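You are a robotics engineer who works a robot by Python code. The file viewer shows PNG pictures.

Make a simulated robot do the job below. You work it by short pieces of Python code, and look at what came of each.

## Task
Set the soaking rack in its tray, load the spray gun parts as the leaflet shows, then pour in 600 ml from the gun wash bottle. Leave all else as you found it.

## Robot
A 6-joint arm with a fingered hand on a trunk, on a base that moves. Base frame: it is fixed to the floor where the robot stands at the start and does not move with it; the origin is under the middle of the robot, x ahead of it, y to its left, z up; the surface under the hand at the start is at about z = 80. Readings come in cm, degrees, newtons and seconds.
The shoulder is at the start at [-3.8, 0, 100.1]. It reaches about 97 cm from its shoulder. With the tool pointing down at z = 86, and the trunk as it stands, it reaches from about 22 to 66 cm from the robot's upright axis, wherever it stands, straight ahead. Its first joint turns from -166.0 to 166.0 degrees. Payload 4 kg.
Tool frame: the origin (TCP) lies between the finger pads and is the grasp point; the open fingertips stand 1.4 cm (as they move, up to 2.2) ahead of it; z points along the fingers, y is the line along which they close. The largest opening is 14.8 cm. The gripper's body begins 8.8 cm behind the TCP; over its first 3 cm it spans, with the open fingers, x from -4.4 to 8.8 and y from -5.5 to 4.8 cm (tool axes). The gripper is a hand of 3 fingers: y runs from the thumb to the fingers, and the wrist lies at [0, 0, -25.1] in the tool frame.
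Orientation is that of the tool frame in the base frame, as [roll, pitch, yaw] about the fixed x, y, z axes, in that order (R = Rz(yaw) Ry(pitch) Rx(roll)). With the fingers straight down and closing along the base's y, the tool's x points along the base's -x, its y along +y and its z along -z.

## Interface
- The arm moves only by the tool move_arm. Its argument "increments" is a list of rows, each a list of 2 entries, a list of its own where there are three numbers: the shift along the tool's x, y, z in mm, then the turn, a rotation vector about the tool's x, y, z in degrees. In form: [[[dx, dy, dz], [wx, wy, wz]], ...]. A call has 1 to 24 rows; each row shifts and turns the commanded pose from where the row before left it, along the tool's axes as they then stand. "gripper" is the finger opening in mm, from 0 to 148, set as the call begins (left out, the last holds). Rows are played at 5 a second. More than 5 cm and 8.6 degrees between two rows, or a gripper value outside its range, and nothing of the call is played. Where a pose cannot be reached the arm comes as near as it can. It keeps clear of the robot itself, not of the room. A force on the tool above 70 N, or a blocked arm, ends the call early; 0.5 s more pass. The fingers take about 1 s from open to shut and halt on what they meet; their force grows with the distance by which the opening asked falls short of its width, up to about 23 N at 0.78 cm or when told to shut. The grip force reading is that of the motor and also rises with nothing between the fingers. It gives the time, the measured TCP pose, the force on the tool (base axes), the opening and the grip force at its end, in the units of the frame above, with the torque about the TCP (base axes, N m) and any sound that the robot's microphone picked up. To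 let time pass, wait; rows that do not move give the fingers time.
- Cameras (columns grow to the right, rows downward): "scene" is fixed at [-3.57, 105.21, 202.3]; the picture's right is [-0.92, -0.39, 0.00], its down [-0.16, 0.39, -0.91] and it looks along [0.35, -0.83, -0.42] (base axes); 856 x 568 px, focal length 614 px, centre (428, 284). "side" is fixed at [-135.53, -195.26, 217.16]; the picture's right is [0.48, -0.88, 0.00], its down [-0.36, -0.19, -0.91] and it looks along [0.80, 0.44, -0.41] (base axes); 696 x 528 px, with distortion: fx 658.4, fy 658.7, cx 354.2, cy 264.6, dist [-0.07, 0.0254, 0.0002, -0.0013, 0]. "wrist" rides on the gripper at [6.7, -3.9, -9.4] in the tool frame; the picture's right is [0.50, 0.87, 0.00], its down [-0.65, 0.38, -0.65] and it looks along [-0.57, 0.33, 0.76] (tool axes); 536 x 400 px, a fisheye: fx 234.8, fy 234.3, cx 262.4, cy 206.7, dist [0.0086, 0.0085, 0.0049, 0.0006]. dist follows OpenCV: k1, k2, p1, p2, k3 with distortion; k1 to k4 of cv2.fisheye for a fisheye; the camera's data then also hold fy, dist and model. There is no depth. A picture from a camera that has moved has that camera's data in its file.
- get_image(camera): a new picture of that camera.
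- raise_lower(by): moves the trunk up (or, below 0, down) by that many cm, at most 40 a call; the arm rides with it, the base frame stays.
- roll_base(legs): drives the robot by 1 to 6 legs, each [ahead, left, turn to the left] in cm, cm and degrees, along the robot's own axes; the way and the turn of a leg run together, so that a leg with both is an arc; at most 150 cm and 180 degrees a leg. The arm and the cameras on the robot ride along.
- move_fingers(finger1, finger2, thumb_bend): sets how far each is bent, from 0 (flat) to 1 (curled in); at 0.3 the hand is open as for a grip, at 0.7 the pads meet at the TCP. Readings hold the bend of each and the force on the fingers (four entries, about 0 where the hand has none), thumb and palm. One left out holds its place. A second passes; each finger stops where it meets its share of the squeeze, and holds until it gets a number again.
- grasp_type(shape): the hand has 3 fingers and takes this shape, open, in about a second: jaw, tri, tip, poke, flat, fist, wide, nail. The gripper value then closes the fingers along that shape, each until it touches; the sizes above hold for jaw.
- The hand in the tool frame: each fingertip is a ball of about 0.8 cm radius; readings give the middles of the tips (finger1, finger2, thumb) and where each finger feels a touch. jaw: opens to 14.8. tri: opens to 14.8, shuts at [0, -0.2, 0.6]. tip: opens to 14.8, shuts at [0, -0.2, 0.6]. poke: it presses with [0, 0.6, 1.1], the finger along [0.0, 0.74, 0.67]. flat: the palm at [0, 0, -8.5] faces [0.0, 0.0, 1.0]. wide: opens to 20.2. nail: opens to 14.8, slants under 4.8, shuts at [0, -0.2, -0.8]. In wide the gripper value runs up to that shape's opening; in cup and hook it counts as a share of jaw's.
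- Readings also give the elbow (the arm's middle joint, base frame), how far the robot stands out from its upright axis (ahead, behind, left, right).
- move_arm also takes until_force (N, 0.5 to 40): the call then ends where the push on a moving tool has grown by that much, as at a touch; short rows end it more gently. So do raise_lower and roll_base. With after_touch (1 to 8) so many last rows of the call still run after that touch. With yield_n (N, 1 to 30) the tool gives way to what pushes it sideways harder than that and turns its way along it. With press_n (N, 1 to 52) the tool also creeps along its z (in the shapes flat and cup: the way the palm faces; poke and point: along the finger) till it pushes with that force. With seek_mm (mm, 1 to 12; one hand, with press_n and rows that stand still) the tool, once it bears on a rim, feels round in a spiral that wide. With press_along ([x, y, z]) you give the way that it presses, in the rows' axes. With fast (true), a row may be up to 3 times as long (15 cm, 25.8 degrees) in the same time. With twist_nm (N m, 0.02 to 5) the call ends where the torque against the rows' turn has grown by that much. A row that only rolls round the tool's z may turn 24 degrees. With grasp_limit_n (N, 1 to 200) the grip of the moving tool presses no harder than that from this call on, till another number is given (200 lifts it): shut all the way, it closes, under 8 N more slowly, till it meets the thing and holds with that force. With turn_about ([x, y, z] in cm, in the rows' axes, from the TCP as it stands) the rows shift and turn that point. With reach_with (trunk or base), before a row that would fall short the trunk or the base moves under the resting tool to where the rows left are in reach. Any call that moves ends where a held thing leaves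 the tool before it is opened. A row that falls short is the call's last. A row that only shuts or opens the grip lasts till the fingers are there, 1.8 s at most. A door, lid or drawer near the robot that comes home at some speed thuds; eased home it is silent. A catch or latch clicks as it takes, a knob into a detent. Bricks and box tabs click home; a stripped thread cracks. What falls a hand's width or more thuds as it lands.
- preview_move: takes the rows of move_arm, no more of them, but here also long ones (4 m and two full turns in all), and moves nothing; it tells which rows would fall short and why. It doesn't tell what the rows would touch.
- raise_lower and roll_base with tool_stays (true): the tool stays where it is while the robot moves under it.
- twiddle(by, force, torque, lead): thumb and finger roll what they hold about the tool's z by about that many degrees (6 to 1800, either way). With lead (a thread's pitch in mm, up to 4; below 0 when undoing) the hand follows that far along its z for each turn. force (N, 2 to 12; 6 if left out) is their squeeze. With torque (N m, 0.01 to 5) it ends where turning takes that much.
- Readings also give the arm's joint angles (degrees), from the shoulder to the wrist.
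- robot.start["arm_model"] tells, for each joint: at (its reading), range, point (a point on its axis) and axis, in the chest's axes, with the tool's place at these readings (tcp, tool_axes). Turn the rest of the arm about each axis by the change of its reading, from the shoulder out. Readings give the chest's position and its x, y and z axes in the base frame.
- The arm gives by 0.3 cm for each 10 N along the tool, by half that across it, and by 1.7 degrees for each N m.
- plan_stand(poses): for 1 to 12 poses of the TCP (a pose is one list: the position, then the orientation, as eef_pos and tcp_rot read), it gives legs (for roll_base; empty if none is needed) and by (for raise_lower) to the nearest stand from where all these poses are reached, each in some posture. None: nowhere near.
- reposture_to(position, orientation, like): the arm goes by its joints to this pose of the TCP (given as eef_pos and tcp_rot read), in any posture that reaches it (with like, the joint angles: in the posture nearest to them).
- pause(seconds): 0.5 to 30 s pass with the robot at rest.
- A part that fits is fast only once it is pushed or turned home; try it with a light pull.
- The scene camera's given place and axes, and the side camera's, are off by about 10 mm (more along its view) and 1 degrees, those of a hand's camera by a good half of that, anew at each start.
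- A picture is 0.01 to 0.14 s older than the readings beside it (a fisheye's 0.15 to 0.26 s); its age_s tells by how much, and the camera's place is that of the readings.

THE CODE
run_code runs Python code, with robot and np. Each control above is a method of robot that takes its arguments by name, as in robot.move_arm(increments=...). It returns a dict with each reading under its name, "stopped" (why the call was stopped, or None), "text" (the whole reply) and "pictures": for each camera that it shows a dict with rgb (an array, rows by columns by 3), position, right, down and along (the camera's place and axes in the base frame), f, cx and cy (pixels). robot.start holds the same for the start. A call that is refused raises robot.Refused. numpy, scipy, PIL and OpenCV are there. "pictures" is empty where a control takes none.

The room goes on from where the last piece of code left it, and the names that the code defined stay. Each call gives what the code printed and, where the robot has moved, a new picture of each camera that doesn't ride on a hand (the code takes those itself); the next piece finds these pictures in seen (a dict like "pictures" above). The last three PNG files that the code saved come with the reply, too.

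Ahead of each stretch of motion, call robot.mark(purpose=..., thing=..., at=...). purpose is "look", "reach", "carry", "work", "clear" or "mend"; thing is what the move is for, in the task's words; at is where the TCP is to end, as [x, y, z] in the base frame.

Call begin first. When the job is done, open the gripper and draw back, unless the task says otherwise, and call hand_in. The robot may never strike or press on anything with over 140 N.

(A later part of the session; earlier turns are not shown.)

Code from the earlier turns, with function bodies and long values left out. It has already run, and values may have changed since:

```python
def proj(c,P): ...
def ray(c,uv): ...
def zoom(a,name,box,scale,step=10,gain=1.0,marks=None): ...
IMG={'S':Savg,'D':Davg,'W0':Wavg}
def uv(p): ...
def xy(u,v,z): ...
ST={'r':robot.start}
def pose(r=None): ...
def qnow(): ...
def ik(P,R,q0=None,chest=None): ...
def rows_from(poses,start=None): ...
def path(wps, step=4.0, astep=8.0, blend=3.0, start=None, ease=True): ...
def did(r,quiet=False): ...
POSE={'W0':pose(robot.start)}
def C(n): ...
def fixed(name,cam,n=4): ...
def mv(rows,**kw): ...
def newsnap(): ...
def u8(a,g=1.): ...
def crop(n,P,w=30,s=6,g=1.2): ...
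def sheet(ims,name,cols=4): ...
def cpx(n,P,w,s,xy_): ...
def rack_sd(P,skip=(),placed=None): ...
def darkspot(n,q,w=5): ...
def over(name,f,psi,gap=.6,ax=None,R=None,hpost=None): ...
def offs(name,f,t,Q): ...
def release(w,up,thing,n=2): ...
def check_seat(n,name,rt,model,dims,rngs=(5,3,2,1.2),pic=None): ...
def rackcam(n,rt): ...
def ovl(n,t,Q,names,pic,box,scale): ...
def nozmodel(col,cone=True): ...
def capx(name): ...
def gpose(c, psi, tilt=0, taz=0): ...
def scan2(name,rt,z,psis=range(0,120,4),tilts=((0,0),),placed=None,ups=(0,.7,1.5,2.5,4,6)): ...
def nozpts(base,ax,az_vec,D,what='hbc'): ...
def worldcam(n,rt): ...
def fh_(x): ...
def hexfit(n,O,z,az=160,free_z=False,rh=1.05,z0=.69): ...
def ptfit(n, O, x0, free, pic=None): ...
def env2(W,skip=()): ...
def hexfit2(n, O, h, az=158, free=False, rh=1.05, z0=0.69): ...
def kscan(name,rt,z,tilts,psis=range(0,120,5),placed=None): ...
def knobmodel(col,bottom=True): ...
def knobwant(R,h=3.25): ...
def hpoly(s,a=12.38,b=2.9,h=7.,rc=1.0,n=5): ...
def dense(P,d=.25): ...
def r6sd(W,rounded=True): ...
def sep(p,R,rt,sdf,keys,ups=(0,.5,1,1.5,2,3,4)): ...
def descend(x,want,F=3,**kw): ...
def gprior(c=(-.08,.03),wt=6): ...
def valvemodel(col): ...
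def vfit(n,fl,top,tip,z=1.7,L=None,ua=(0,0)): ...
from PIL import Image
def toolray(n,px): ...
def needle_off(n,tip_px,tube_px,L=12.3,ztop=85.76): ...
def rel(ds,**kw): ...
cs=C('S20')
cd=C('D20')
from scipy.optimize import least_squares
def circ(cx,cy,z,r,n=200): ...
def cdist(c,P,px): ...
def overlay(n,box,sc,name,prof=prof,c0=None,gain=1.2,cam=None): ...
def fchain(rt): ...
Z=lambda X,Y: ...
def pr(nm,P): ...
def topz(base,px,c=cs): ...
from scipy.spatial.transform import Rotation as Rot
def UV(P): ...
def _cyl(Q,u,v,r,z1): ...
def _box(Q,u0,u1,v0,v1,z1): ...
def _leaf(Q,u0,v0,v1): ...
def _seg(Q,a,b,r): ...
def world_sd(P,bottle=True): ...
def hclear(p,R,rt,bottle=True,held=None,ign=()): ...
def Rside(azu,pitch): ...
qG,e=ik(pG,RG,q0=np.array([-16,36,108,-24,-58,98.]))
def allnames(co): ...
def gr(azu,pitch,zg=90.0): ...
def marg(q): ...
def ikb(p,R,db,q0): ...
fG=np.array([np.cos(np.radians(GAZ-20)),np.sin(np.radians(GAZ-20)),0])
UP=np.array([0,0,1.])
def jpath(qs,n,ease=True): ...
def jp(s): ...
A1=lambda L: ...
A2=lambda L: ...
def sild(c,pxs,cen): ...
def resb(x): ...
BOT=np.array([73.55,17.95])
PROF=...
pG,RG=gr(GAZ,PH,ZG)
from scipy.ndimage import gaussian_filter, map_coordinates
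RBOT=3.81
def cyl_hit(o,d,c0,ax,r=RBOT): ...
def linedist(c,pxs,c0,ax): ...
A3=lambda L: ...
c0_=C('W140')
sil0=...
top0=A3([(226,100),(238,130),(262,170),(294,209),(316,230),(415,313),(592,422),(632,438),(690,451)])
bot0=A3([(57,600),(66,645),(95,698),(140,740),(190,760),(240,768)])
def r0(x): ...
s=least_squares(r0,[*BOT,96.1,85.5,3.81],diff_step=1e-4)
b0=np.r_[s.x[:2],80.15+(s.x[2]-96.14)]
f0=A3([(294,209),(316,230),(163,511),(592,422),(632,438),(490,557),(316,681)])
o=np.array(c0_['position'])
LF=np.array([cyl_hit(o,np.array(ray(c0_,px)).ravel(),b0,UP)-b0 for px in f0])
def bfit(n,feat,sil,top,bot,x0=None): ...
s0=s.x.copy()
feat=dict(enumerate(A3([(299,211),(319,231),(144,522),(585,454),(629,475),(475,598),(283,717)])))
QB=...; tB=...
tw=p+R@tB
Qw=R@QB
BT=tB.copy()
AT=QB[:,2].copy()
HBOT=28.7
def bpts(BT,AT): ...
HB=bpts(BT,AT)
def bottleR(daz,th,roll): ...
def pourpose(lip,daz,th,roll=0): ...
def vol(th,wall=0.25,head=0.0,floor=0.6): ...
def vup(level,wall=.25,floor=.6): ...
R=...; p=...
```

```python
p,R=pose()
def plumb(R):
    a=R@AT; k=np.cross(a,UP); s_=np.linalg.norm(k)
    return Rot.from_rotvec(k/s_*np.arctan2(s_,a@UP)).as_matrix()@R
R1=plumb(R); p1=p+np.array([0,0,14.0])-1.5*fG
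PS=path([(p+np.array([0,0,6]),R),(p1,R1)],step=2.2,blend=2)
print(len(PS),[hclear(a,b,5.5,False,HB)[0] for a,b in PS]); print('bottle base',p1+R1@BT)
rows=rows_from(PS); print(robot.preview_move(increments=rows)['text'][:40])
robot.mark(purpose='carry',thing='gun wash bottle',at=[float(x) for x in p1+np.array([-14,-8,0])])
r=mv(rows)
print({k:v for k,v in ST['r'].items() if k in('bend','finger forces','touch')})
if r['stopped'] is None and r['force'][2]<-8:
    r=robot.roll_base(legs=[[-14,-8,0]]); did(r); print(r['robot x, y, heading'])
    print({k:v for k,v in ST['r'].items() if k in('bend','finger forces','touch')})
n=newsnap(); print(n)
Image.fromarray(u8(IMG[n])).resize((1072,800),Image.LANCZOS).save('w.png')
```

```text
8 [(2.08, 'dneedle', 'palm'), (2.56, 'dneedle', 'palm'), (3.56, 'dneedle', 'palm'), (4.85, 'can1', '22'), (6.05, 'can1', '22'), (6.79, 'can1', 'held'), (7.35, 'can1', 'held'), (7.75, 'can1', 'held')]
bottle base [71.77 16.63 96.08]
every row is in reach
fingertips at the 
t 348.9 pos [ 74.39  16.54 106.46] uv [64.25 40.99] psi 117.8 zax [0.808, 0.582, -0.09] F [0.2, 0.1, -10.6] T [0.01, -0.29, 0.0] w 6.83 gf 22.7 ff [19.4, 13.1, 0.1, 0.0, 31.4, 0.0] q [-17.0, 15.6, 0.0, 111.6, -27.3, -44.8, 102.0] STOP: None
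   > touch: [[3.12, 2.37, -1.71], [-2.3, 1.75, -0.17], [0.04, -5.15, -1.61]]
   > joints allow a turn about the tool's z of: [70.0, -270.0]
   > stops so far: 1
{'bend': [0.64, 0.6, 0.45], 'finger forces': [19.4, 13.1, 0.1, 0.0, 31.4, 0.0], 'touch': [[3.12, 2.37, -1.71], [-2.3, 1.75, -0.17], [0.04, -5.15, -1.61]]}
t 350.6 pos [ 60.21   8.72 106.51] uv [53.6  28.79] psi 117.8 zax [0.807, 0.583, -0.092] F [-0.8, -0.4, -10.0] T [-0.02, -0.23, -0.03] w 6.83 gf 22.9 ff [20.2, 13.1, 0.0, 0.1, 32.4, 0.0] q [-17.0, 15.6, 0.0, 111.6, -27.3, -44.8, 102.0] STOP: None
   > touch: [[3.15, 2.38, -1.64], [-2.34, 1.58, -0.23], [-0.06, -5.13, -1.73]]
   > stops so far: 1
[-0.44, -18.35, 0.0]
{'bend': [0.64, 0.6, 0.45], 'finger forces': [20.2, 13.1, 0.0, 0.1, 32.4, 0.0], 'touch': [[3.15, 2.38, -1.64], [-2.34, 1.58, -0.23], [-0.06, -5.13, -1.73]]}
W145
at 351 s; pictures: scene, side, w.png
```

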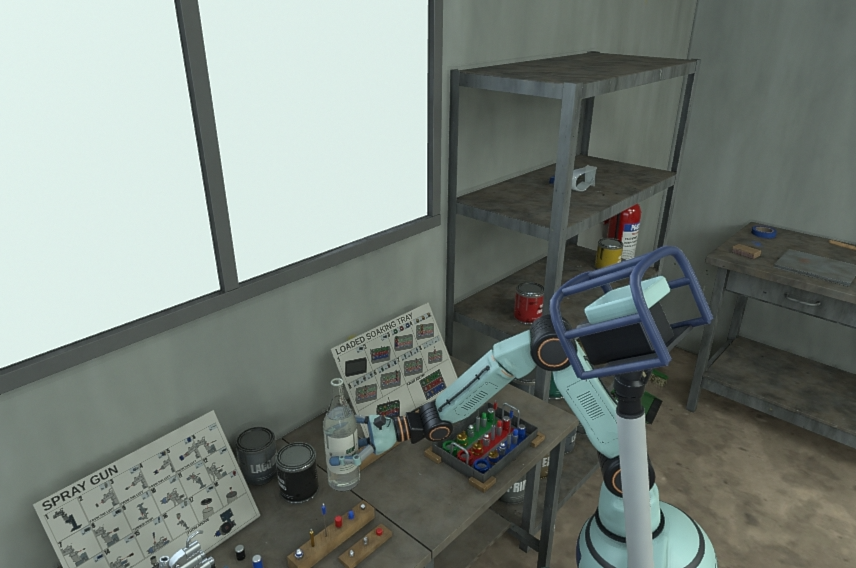

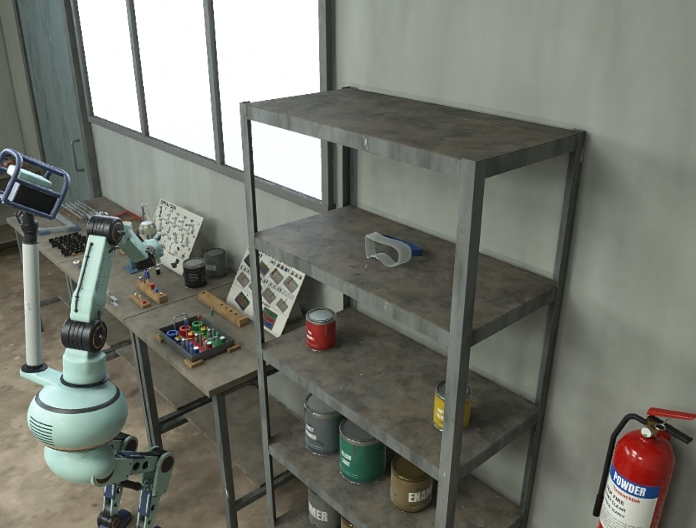

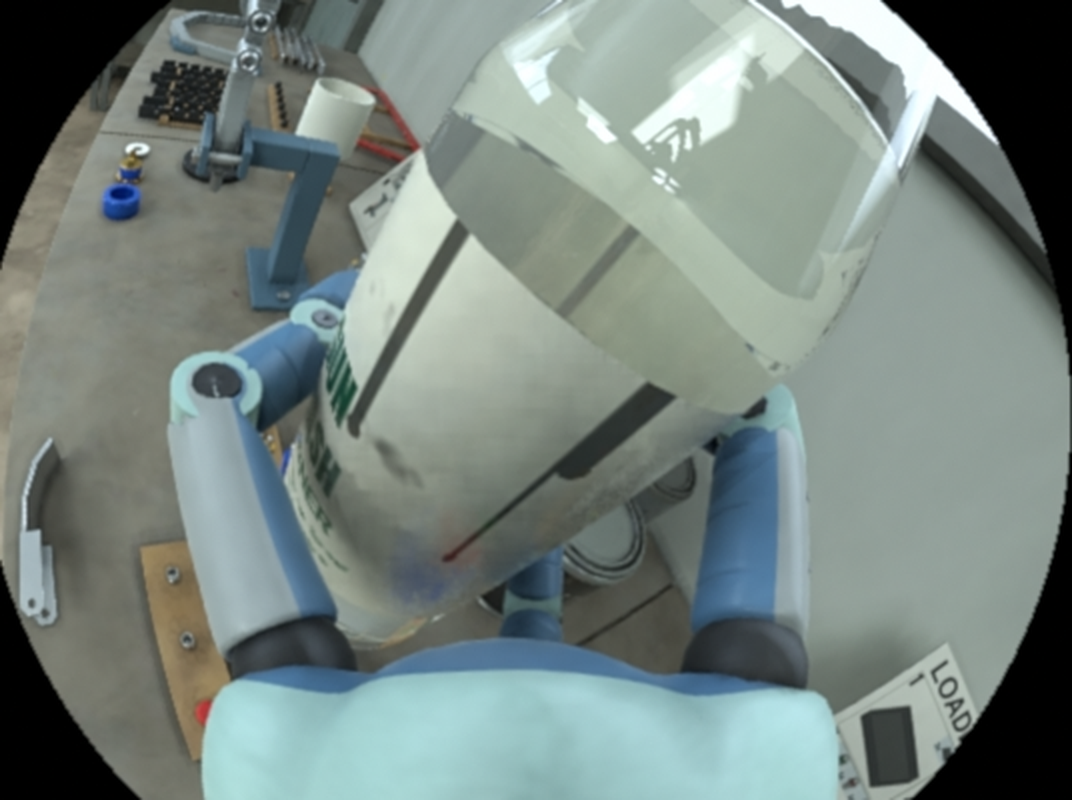

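```python
DAZ=-115; ROLL=25; LIPU,LIPV=48.2,-14.0
def lipz(th): return float(np.interp(th,[55,62,68,75,80,85,90,97],[101.2,98.3,95.6,92.6,90.7,89.4,88.6,88.2]))
def PP(th,dz=0): return pourpose(xy(LIPU,LIPV,lipz(th)+dz),DAZ,th,ROLL)
def bstate(p,R):
    a=R@AT; return p+R@(BT+AT*10.5),np.degrees(np.arccos(a[2]))
p0,R0=pose(); m0,_=bstate(p0,R0); pE,RE=PP(62); mE,_=bstate(pE,RE)
d0=min(np.arange(-40,20,.25),key=lambda d:Rot.from_matrix(bottleR(d,0,ROLL)[0].T@R0).magnitude()); print(d0,np.degrees(Rot.from_matrix(bottleR(d0,0,ROLL)[0].T@R0).magnitude()))
sm=lambda x:(lambda y:y*y*(3-2*y))(np.clip(x,0,1))
def swing(s):
    R=bottleR(d0+(DAZ-d0)*(1-(1-s)**1.5),62*s**2.0,ROLL)[0]
    m=m0+(mE-m0)*np.array([s,s,s**1.8])+np.array(xy(3,0,0))*np.sin(np.pi*s)
    return m-R@(BT+AT*10.5),R
def resample(fun,n,w0=(.35,.7),w1=(.7,.45,.2)):
    ss=np.linspace(0,1,300); L=[fun(s) for s in ss]
    c_=np.r_[0,np.cumsum([max(np.degrees(Rot.from_matrix(a[1].T@b[1]).magnitude())/8.6,np.linalg.norm(a[0]-b[0])/4) for a,b in zip(L[:-1],L[1:])])]
    w=np.r_[w0,np.ones(n-len(w0)-len(w1)),w1]; print('load',round(c_[-1]/w.sum(),2))
    return [fun(np.interp(t,c_,ss)) for t in np.cumsum(w)/w.sum()*c_[-1]]
PS=resample(swing,22); q=qnow()
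for p,R in PS:
    q,e=ik(p,R,q0=q); print(np.round(uv(p),1),round(bstate(p,R)[1]),np.round(uv(p+R@(BT+AT*HBOT)),1),np.round(q),hclear(p,R,5.5,False,HB)[:2])
rows=rows_from(PS); print(robot.preview_move(increments=rows)['text'][:80])
print(robot.preview_move(increments=rows_from(PS[2::3]+[PS[-1]]+[PP(t) for t in (68,75,80,85,90,95,99)]))['text'][:200])
```

```text
-8.75 0.16224606111414192
load 0.8
[ 53.8  28.3 106.5] 0 [ 51.6  27.7 124.8] [-17.  15. 112. -23. -44.  99.] [(3.51, 'dneedle', 'held'), (10.0, 'dknob', 'held')]
[ 54.3  27.3 106.4] 0 [ 52.1  26.9 124.7] [-19.  14. 114. -15. -44.  93.] [(4.19, 'dneedle', 'held'), (9.95, 'dknob', 'held')]
[ 54.9  25.8 106.3] 1 [ 52.7  25.6 124.6] [-21.  14. 116.  -2. -44.  85.] [(5.36, 'dneedle', 'held'), (9.86, 'dknob', 'held')]
[ 55.4  24.3 106. ] 1 [ 53.5  24.3 124.4] [-23.  13. 117.  10. -46.  77.] [(6.46, 'dneedle', 'held'), (9.83, 'dknob', 'held')]
[ 56.   22.8 105.7] 2 [ 54.3  22.8 124.1] [-25.  14. 117.  22. -48.  71.] [(7.6, 'dneedle', 'held'), (9.93, 'dknob', 'held')]
[ 56.4  21.2 105.3] 3 [ 55.   21.2 123.7] [-26.  14. 116.  32. -51.  66.] [(8.76, 'dneedle', 'held'), (9.79, 'can1', 'held')]
[ 56.8  19.7 104.8] 5 [ 55.8  19.4 123.2] [-28.  15. 116.  41. -54.  62.] [(9.64, 'can1', 'held'), (9.77, 'dvalve', 'held')]
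[ 57.2  18.1 104.1] 7 [ 56.4  17.5 122.6] [-29.  16. 114.  50. -57.  60.] [(9.42, 'dnoz', 'held'), (9.56, 'can1', 'held')]
[ 57.4  16.5 103.4] 9 [ 56.9  15.4 121.8] [-30.  18. 113.  57. -60.  59.] [(9.02, 'dnoz', 'held'), (9.56, 'can1', 'held')]
[ 57.6  15.  102.6] 11 [ 57.3  13.1 121. ] [-30.  19. 111.  64. -63.  59.] [(8.65, 'dnoz', 'held'), (9.57, 'can1', 'held')]
[ 57.7  13.4 101.7] 14 [ 57.4  10.7 120. ] [-31.  21. 109.  70. -66.  60.] [(8.35, 'dnoz', 'held'), (9.56, 'dblock', 'held')]
[ 57.7  11.9 100.7] 18 [ 57.3   8.1 118.8] [-31.  22. 107.  75. -68.  62.] [(8.13, 'dnoz', 'held'), (8.98, 'block', 'held')]
[57.6 10.3 99.6] 22 [ 56.9   5.5 117.4] [-30.  23. 106.  80. -70.  64.] [(7.98, 'dnoz', 'held'), (8.02, 'block', 'held')]
[57.5  8.8 98.4] 26 [ 56.2   2.8 115.8] [-30.  25. 105.  84. -71.  68.] [(7.14, 'block', 'held'), (7.98, 'dnoz', 'held')]
[57.3  7.3 97.2] 30 [ 55.3   0.  114. ] [-29.  25. 104.  87. -72.  73.] [(6.28, 'block', 'held'), (7.25, 'bench', 'held')]
[57.   5.9 95.8] 35 [ 54.1  -2.7 111.9] [-28.  26. 104.  90. -72.  79.] [(5.43, 'block', 'held'), (6.25, 'bench', 'held')]
[56.7  4.4 94.3] 41 [ 52.8  -5.3 109.5] [-27.  27. 105.  91. -71.  85.] [(4.62, 'block', 'held'), (5.28, 'bench', 'held')]
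[56.4  3.  92.8] 47 [ 51.4  -7.9 106.8] [-26.  27. 106.  92. -70.  93.] [(3.88, 'block', 'held'), (4.36, 'bench', 'held')]
[56.1  1.7 91.2] 53 [ 50.  -10.3 103.8] [-25.  27. 109.  92. -68. 102.] [(3.2, 'block', 'held'), (3.51, 'bench', 'held')]
[55.9  0.7 90. ] 58 [ 49.1 -12.  101.6] [-24.  27. 111.  90. -67. 109.] [(2.79, 'block', 'held'), (2.97, 'bench', 'held')]
[55.8  0.1 89.3] 61 [ 48.6 -13.  100.1] [-23.  27. 112.  89. -65. 113.] [(2.58, 'block', 'held'), (2.65, 'bench', 'held')]
[55.7 -0.1 89. ] 62 [ 48.4 -13.5  99.4] [-23.  27. 113.  88. -65. 116.] [(2.5, 'block', 'held'), (2.51, 'bench', 'held')]
every row is in reach
fingertips at the last pose, as now bent (base frame): [[5
every row is in reach
fingertips at the last pose, as now bent (base frame): [[52.8, -17.6, 88.1], [55.0, -15.1, 88.6], [55.7, -19.5, 94.7]]
at 351 s; pictures: scene, side
```

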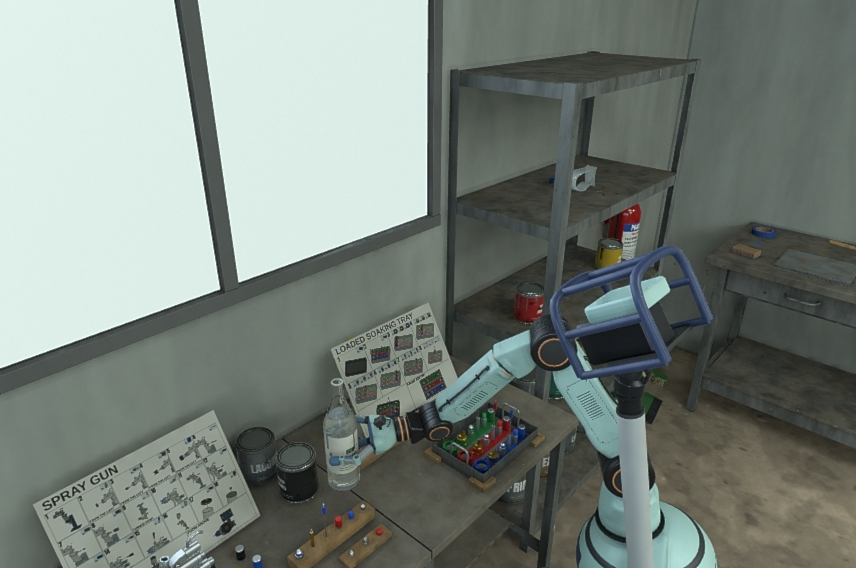

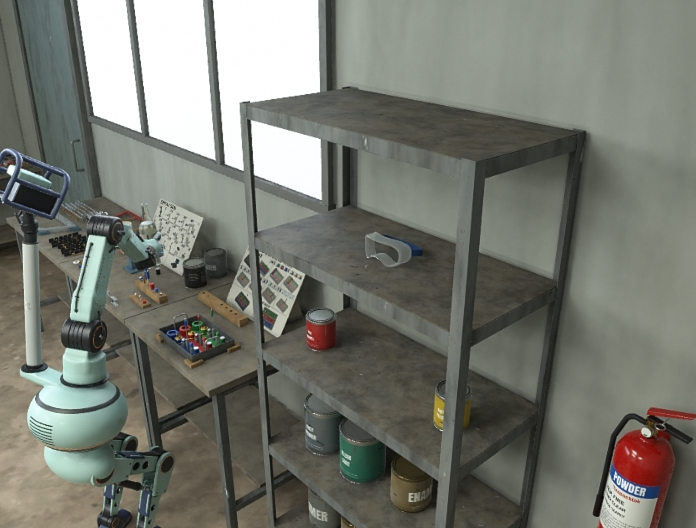

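```python
fixed('S23','scene',n=8); fixed('D23','side',n=8)
robot.mark(purpose='carry',thing='gun wash bottle',at=[float(x) for x in pE])
r=mv(rows)
WLOG=[]
def weigh(sec=5,tag=''):
    r=robot.pause(seconds=sec); did(r,quiet=True) ; p,R=pose(); m,th=bstate(p,R)
    WLOG.append((r['clock'],th,r['mean force'][2],sec)); 
    print(tag,'t',r['clock'],'tilt',round(th,2),'mean F',r['mean force'],'T',r['ft_torque'],'mouth',np.round(uv(p+R@(BT+AT*HBOT)),2),'ff',r['finger forces'],'touch',r.get('touch'))
    for l in r['text'].split('\n'):
        if 'sound' in l or 'hear' in l: print(l)
    return r
r=weigh(6,'ref')
n=newsnap(); print(n); fixed('S24','scene',n=4); fixed('D24','side',n=4)
Image.fromarray(u8(IMG[n])).resize((1072,800),Image.LANCZOS).save('w.png')
p,R=pose(); M=p+R@(BT+AT*HBOT)
zoom(IMG['S24'],'z1.png',(365,375,555,505),6,10,1.3,marks=[proj(cs,M)[0]])
zoom(IMG['D24'],'z2.png',(130,260,250,375),8,10,1.1,marks=[proj(cd,M)[0]])
```

```text
t 355.5 pos [ 52.28 -19.18  88.74] uv [55.69 -0.14] psi 255.2 zax [0.552, -0.72, -0.42] F [0.9, -0.3, -10.5] T [-0.14, -0.02, -0.01] w 6.74 gf 22.8 ff [21.0, 16.9, 0.0, 0.0, 29.2, 0.1] q [-22.7, 27.1, 0.0, 112.8, 87.8, -64.9, 115.4] STOP: None
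   > touch: [[3.26, 2.43, -1.91], [-2.02, 1.58, -0.12], [0.02, -5.09, -1.69]]
   > joints allow a turn about the tool's z of: [50.0, -280.0]
   > stops so far: 1
ref t 361.5 tilt 62.08 mean F [0.02, 0.09, -9.97] T [-0.21, 0.0, -0.02] mouth [ 48.42 -13.46  99.11] ff [20.4, 18.5, 0.0, 0.0, 30.5, 0.0] touch [[3.25, 2.41, -1.88], [-2.08, 1.53, -0.08], [-0.06, -5.11, -1.73]]
W148
at 361 s; pictures: scene, side, w.png, z1.png, z2.png
```

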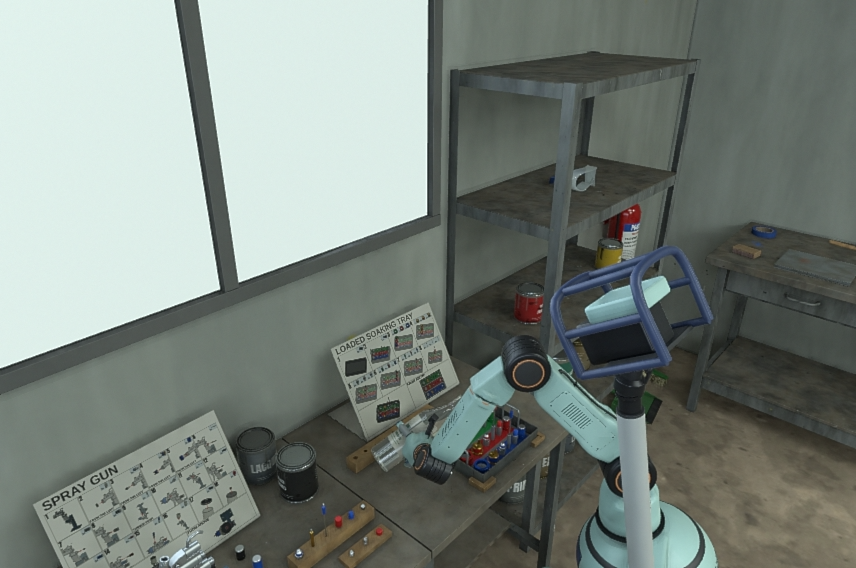

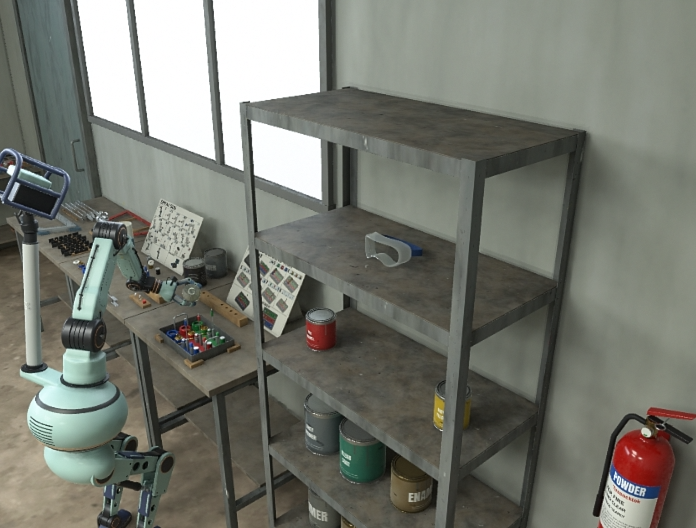

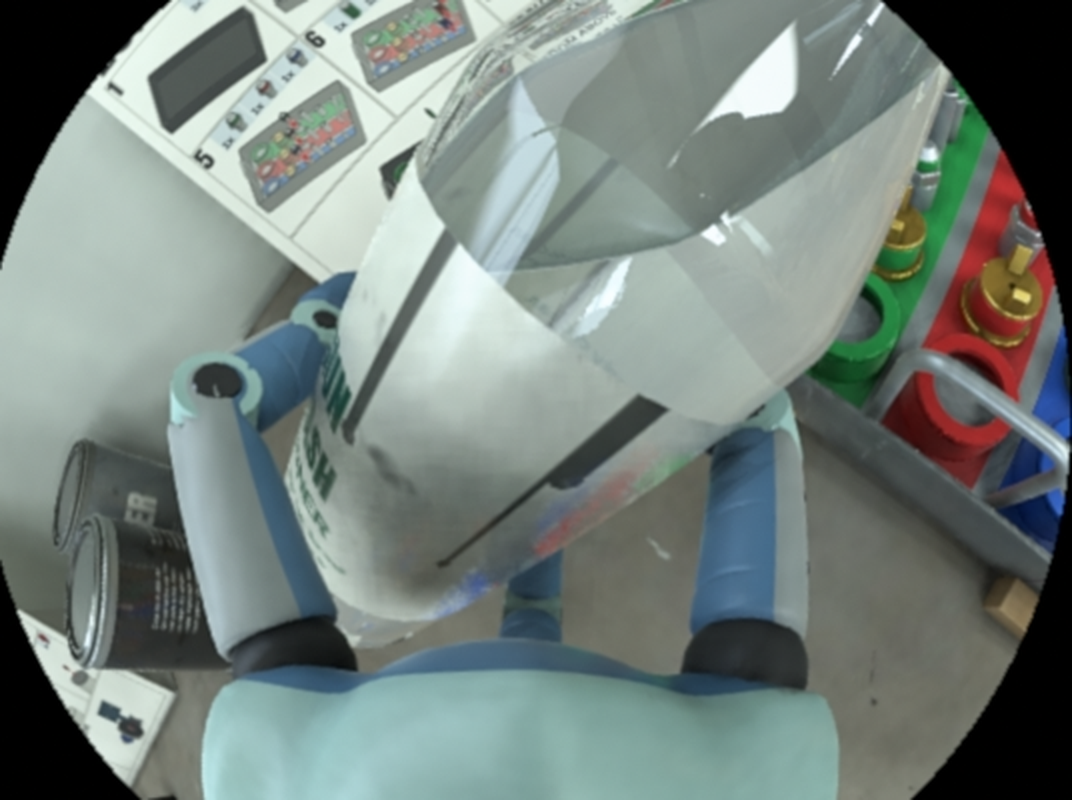

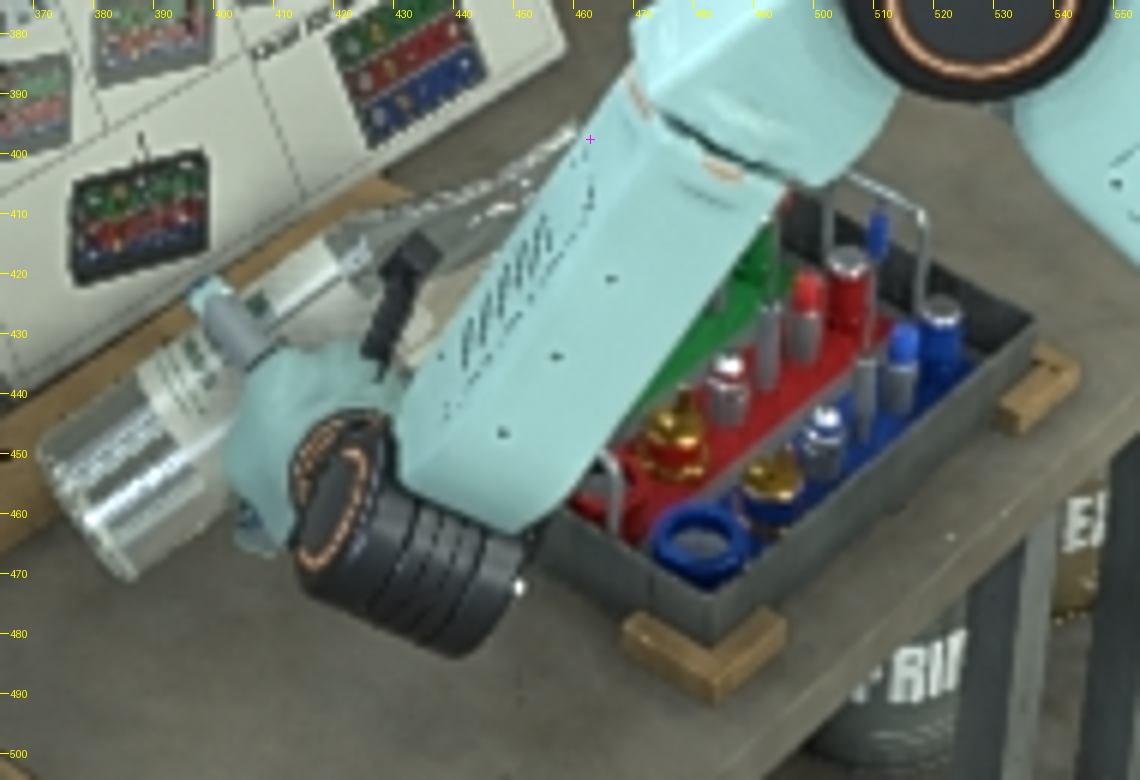

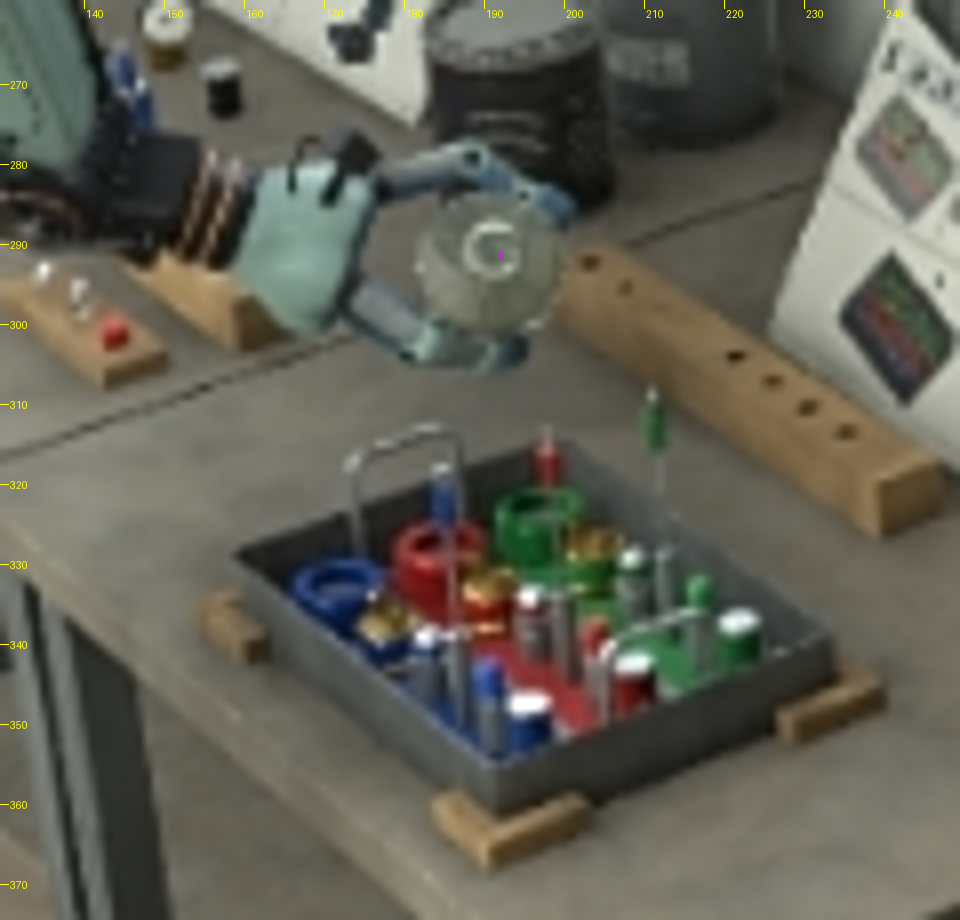

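```python
def gray(n): return np.log(np.asarray(IMG[n],float).mean(2)+8)
def hp(n,s1,s2=7): g=gray(n); return gaussian_filter(g,s1)-gaussian_filter(g,s2)
# label points (bottle frame) round the two streaks and the smudge
aa,hh=np.meshgrid(np.radians(np.arange(166,242,0.7)),np.arange(9.4,15.7,0.06))
LP=np.c_[RBOT*np.cos(aa.ravel()),RBOT*np.sin(aa.ravel()),hh.ravel()]
def bpx(n,t,Q,P=None):
    p,R=POSE[n]; return proj(C(n),p+(t+(LP if P is None else P)@Q.T)@R.T)
def sam(g,q): return map_coordinates(g,[q[:,1],q[:,0]],order=1)
tR,QR=tB.copy(),QB.copy(); qref=bpx('W143',tR,QR)
wt=gaussian_filter(np.abs(sam(hp('W143',1),qref)).reshape(aa.shape),3).ravel(); keep=wt>0.05; LP=LP[keep]; qref=qref[keep]; print(len(LP))
def track(n,t0,Q0):
    x=np.zeros(6)
    def pose_(x):
        Q=Rot.from_rotvec(x[3:]*.1).as_matrix()@Q0; mid=t0+Q0[:,2]*10+x[:3]; return mid-Q[:,2]*10,Q
    for sg in (4,2.5,1.5,1.0):
        ref=sam(hp('W143',sg,7+sg),qref); g=hp(n,sg,7+sg)
        def res(x):
            v=sam(g,bpx(n,*pose_(x))); k=(v@ref)/(ref@ref); return np.r_[v/max(k,.3)-ref,x*.3]
        def jac(x):
            r_=res(x); return np.array([(res(x+np.eye(6)[i]*.01)-r_)/.01 for i in range(6)]).T
        x=least_squares(res,x,jac=jac,loss='soft_l1',f_scale=.08,max_nfev=25).x
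    t,Q=pose_(x); v=sam(g,bpx(n,t,Q)); p,R=POSE[n]
    print(n,'corr',round(np.corrcoef(v,ref)[0,1],3),'base',np.round(t,2),'axis',np.round(Q[:,2],3),'spin',round(np.degrees(Rot.from_matrix(QR.T@Q).as_rotvec()[2]),1),'tilt',round(np.degrees(np.arccos((R@Q[:,2])[2])),2),'mouth',np.round(uv(p+R@(t+Q[:,2]*HBOT)),2))
    return t,Q
track('W145',tR,QR); tN,QN=track('W148',tR,QR)
p,R=POSE['W148']; print('side px',proj(cd,p+R@(tN+QN[:,2]*HBOT)),'seen (191,290.4)')
ring=lambda h,r=RBOT:circ(0,0,h,r,73)
mk=np.vstack([bpx('W148',tN,QN,P) for P in (LF,ring(15.99),ring(5.35))])
zoom(IMG['W148'],'z1.png',(130,0,520,340),3,20,1.0,marks=[m for m in mk])
```

```text
6400
W145 corr 0.991 base [-10.52  -2.29  -0.97] axis [ 0.99  0.05 -0.09] spin -0.2 tilt 0.07 mouth [ 51.02  28.14 124.72]
W148 corr 0.962 base [-10.66  -1.9   -0.99] axis [ 0.99  0.04 -0.11] spin -0.2 tilt 61.25 mouth [ 48.15 -12.9   99.41]
side px [[190.7  290.55]] seen (191,290.4)
at 361 s; pictures: z1.png
```

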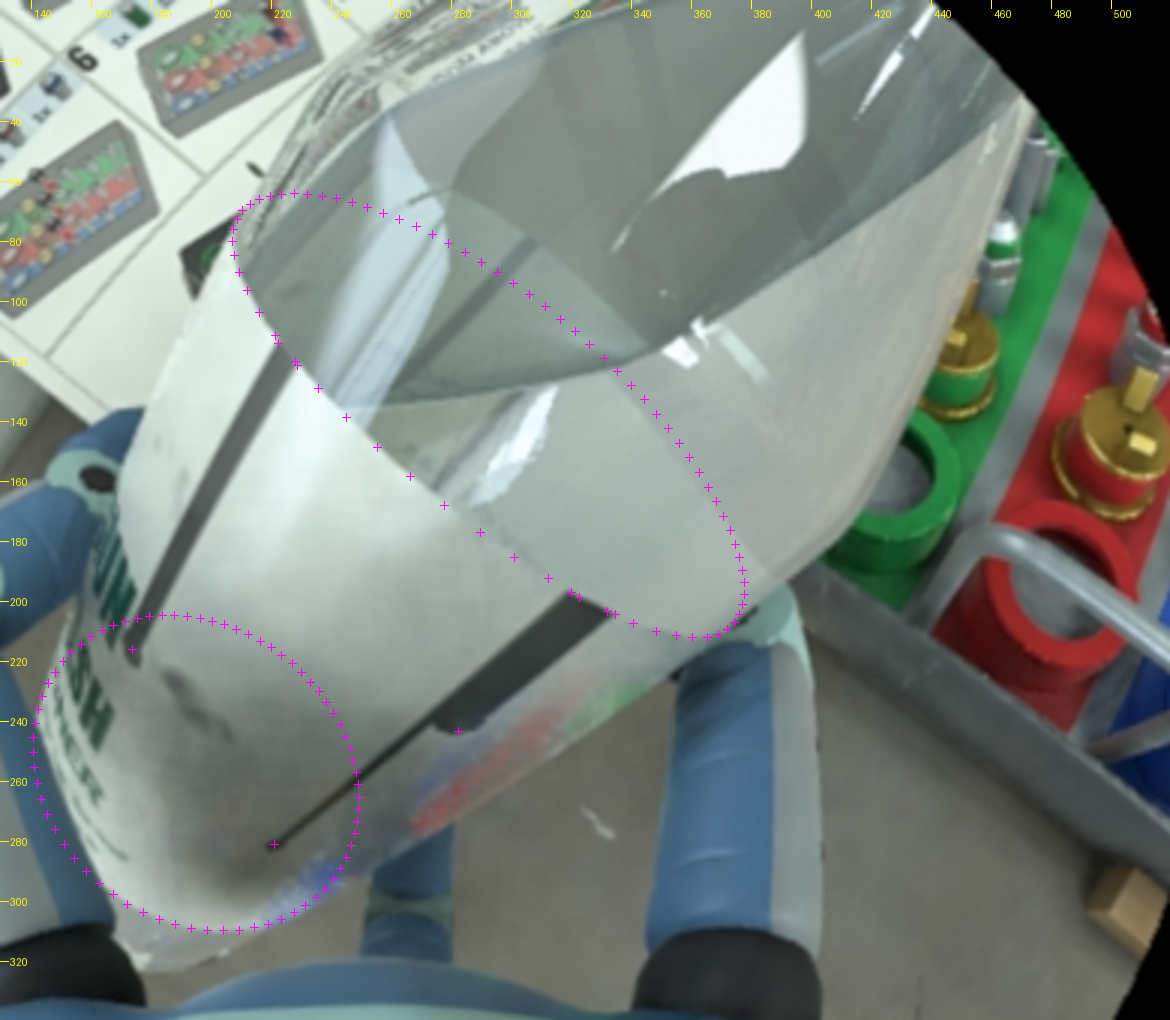

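```python
BT=tN.copy(); AT=QN[:,2].copy(); HB=bpts(BT,AT)
ths=[62.5,64.5,67,69.5,71.5,73,74.2,75.2,76,76.7,77.3,77.9,78.5,79.1,79.7,80.3,80.9,81.4,81.9,82.4,82.9,83.3,83.7,84]
PS=[PP(t,dz=.25) for t in ths]
print([hclear(p,R,5.5,False,HB)[0] for p,R in PS[::3]+PS[-1:]])
rows=rows_from(PS); print(np.round(rows[0],1),np.round(rows[1],1))
robot.mark(purpose='work',thing='gun wash bottle (pour 600 ml into the tray)',at=[float(x) for x in PS[-1][0]])
r=mv(rows)
fixed('D25','side',n=1); fixed('S25','scene',n=1); n=newsnap(); print(n)
for k in range(3): r=weigh(2,'84')
n=newsnap(); print(n); tN,QN=track(n,tN,QN); fixed('D26','side',n=4); fixed('S26','scene',n=4)
Image.fromarray(u8(IMG[n])).resize((1072,800),Image.LANCZOS).save('w.png')
zoom(IMG['D25'],'z1.png',(140,275,245,375),8,10,1.1)
zoom(IMG['D26'],'z2.png',(140,275,245,375),8,10,1.1)
```

```text
[(2.63, 'block', 'held'), (2.1, 'tray', '10'), (1.79, 'tray', '10'), (1.84, 'tray', '10'), (1.93, 'tray', '10'), (2.06, 'tray', '10'), (2.14, 'handle-7', 'held'), (2.06, 'handle-7', 'held'), (2.02, 'handle-7', 'held')]
[[ 3.4 -3.1  2.2]
 [ 0.3 -1.   0.9]] [[-4.4  1.3  1.2]
 [ 0.2 -0.8  1.8]]
t 366.4 pos [ 54.19 -17.88  87.04] uv [57.04  1.73] psi 246.3 zax [0.677, -0.595, -0.433] F [0.1, -0.4, -9.2] T [-0.08, -0.09, -0.02] w 6.41 gf 23.0 ff [23.9, 17.1, 0.0, 0.0, 32.2, 0.1] q [-20.8, 27.0, 0.0, 116.6, 74.8, -58.4, 144.8] STOP: None
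   > touch: [[3.24, 2.65, -1.8], [-1.93, 1.81, -0.15], [-0.01, -4.64, -0.3]]
   > joints allow a turn about the tool's z of: [20.0, -310.0]
   > stops so far: 1
W153
84 t 368.9 tilt 83.7 mean F [0.09, 0.26, -9.34] T [-0.09, -0.09, -0.02] mouth [ 48.32 -13.82  91.27] ff [23.7, 17.1, 0.0, 0.1, 32.3, 0.0] touch [[3.21, 2.59, -1.81], [-3.38, 2.41, -1.1], [-0.01, -4.71, -0.31]]
84 t 370.9 tilt 83.7 mean F [0.07, -0.02, -9.2] T [-0.1, -0.08, -0.03] mouth [ 48.32 -13.82  91.27] ff [23.7, 17.3, 0.0, 0.0, 32.3, 0.0] touch [[3.19, 2.59, -1.98], [-3.45, 2.41, -1.18], [0.0, -4.64, -0.3]]
84 t 373.0 tilt 83.7 mean F [-0.09, -0.18, -8.95] T [-0.12, -0.07, 0.0] mouth [ 48.32 -13.82  91.27] ff [23.5, 17.1, 0.1, 0.0, 32.4, 0.0] touch [[3.19, 2.58, -1.88], [-3.39, 2.35, -1.13], [-0.03, -4.71, -0.3]]
W154
W154 corr 0.252 base [-9.33 -1.44  1.62] axis [ 0.94  0.03 -0.35] spin -11.0 tilt 77.49 mouth [ 44.67 -12.1   92.92]
at 375 s; pictures: scene, side, w.png, z1.png, z2.png
```

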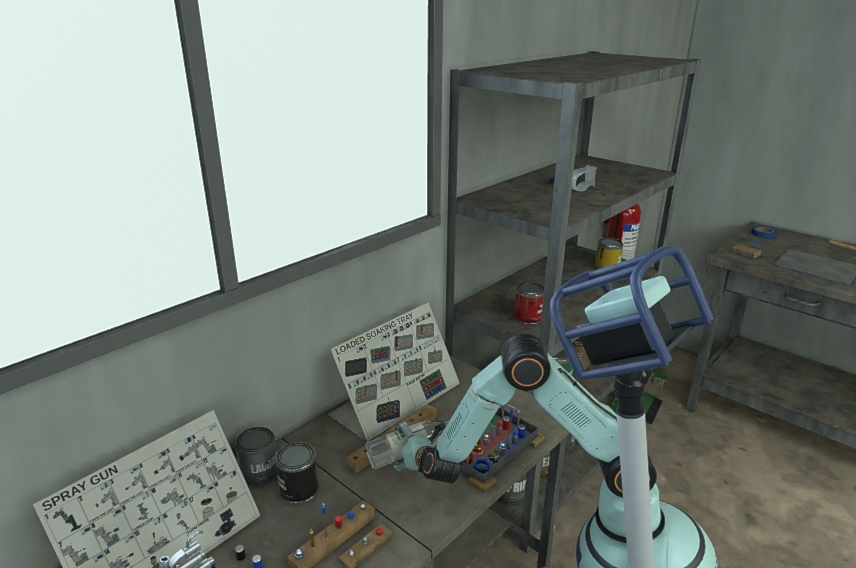

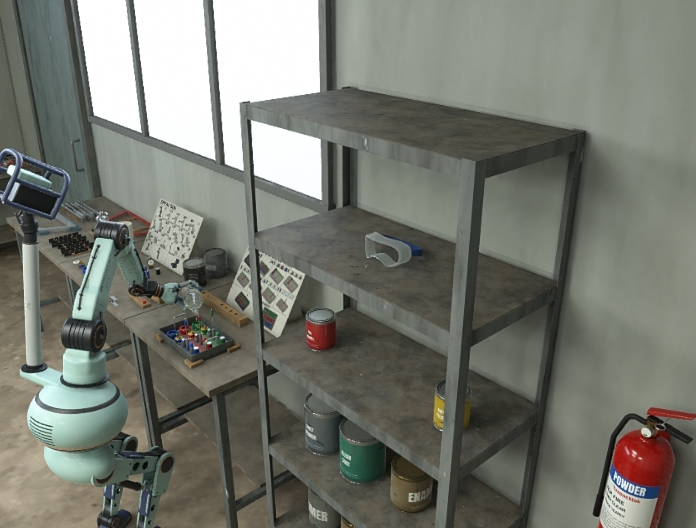

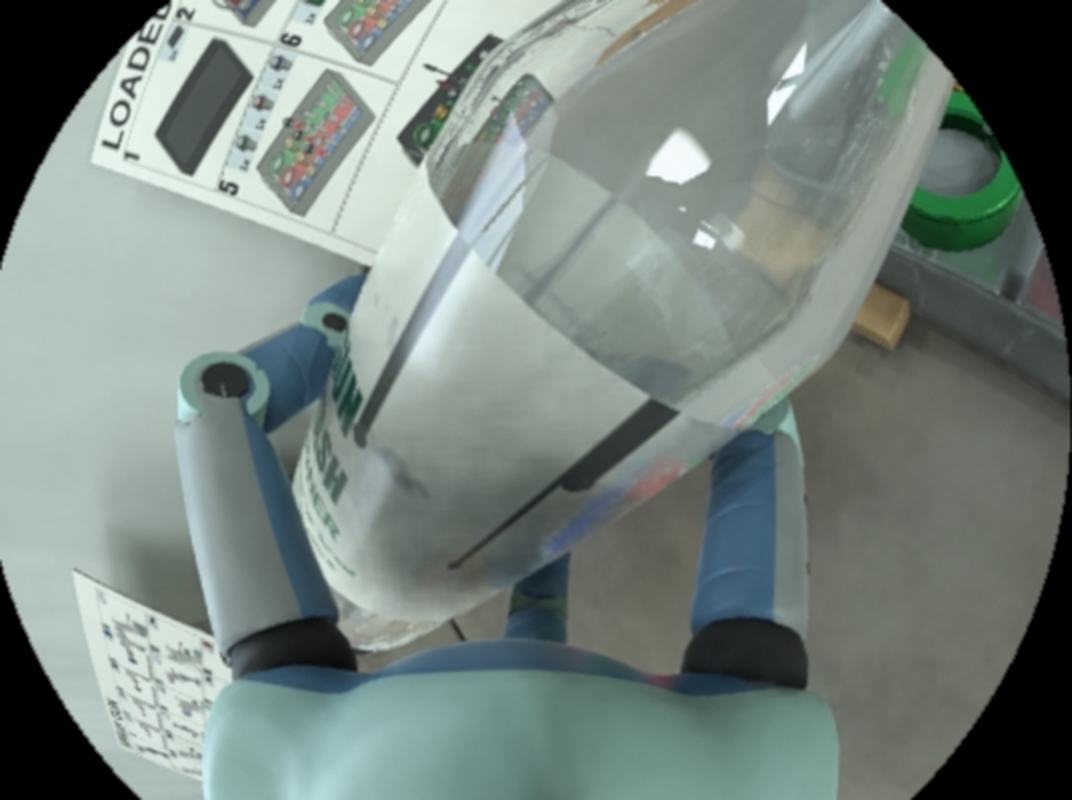

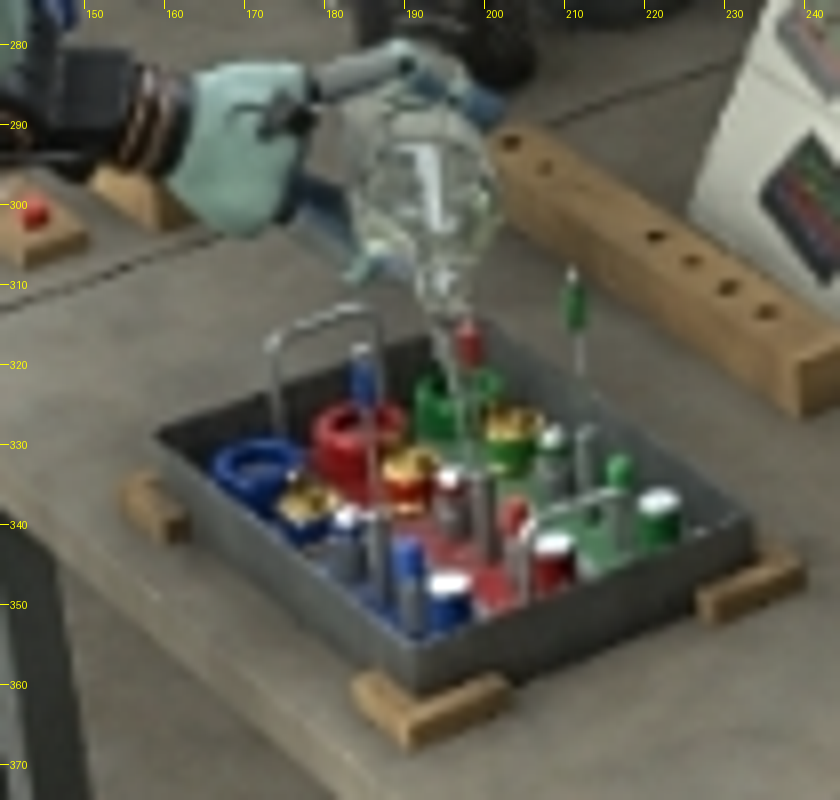

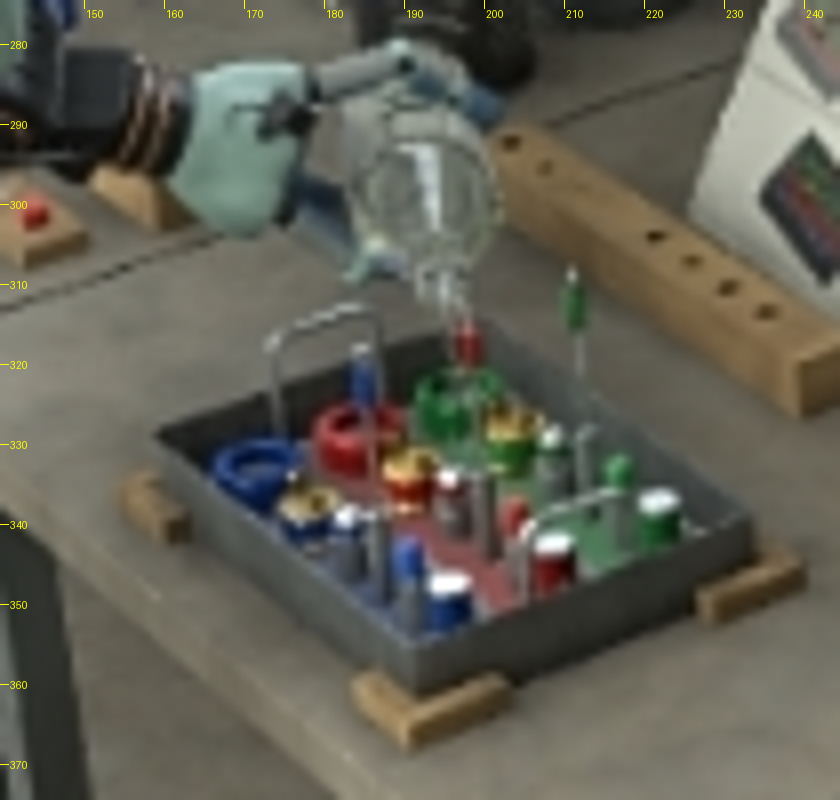

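```python
def pinit(n,F,t0,Q0):
    def pose_(x):
        Q=Rot.from_rotvec(x[3:]*.1).as_matrix()@Q0; mid=t0+Q0[:,2]*10+x[:3]; return mid-Q[:,2]*10,Q
    idx=list(F); px=np.array([F[i] for i in idx])
    x=least_squares(lambda x:np.r_[(bpx(n,*pose_(x),P=LF[idx])-px).ravel(),x*1.0],np.zeros(6)).x
    return pose_(x)
def track(n,t0,Q0,sgs=(2.0,1.3,1.0)):
    x=np.zeros(6)
    def pose_(x):
        Q=Rot.from_rotvec(x[3:]*.1).as_matrix()@Q0; mid=t0+Q0[:,2]*10+x[:3]; return mid-Q[:,2]*10,Q
    from scipy.ndimage import gaussian_filter as gf
    def nhp(n,sg):
        h=hp(n,sg,5+sg); return h/np.sqrt(gf(h*h,12)+.03**2)
    for sg in sgs:
        ref=sam(nhp('W143',sg),qref); g=nhp(n,sg)
        def res(x): return np.r_[sam(g,bpx(n,*pose_(x)))-ref,x*3]
        def jac(x):
            r_=res(x); return np.array([(res(x+np.eye(6)[i]*.01)-r_)/.01 for i in range(6)]).T
        x=least_squares(res,x,jac=jac,loss='soft_l1',f_scale=.5,max_nfev=20).x
    t,Q=pose_(x); v=sam(g,bpx(n,t,Q)); p,R=POSE[n]
    print(n,'corr',round(np.corrcoef(v,ref)[0,1],3),'base',np.round(t,2),'axis',np.round(Q[:,2],3),'tilt',round(np.degrees(np.arccos((R@Q[:,2])[2])),2),'mouth',np.round(uv(p+R@(t+Q[:,2]*HBOT)),2))
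    return t,Q
t48,Q48=track('W148',BT,Rot.from_matrix(np.eye(3)).as_matrix()@pinit('W148',{0:(222,114),1:(229,121),2:(174,217),3:(319.5,196.5),4:(334,204),5:(282.5,244),6:(221,281.5)},tR,QR)[1])
t_,Q_=pinit('W154',{0:(227.5,114.5),1:(235.5,122),2:(180,219),3:(325.5,198.5),4:(339.5,205),5:(286.5,245.5),6:(227,283)},t48,Q48)
tN,QN=track('W154',t_,Q_)
p,R=POSE['W154']; M=p+R@(tN+QN[:,2]*HBOT); print('side px',proj(cd,M))
mk=np.vstack([bpx('W154',tN,QN,P) for P in (LF,ring(15.99),ring(5.35))])
zoom(IMG['W154'],'z1.png',(130,0,536,340),3,20,1.0,marks=[m for m in mk])
print(WLOG)
```

```text
W148 corr 0.958 base [-10.67  -1.89  -1.02] axis [ 0.99  0.04 -0.1 ] tilt 61.28 mouth [ 48.16 -12.91  99.39]
W154 corr 0.936 base [-10.35  -1.33  -1.  ] axis [ 0.99  0.03 -0.11] tilt 82.87 mouth [ 48.01 -14.05  91.21]
side px [[193.97 309.82]]
[(361.5, np.float64(62.07709126375768), -9.97, 6), (368.9, np.float64(83.69776282922241), -9.34, 2), (370.9, np.float64(83.69776282922241), -9.2, 2), (373.0, np.float64(83.69776282922241), -8.95, 2)]
at 375 s; pictures: z1.png
```

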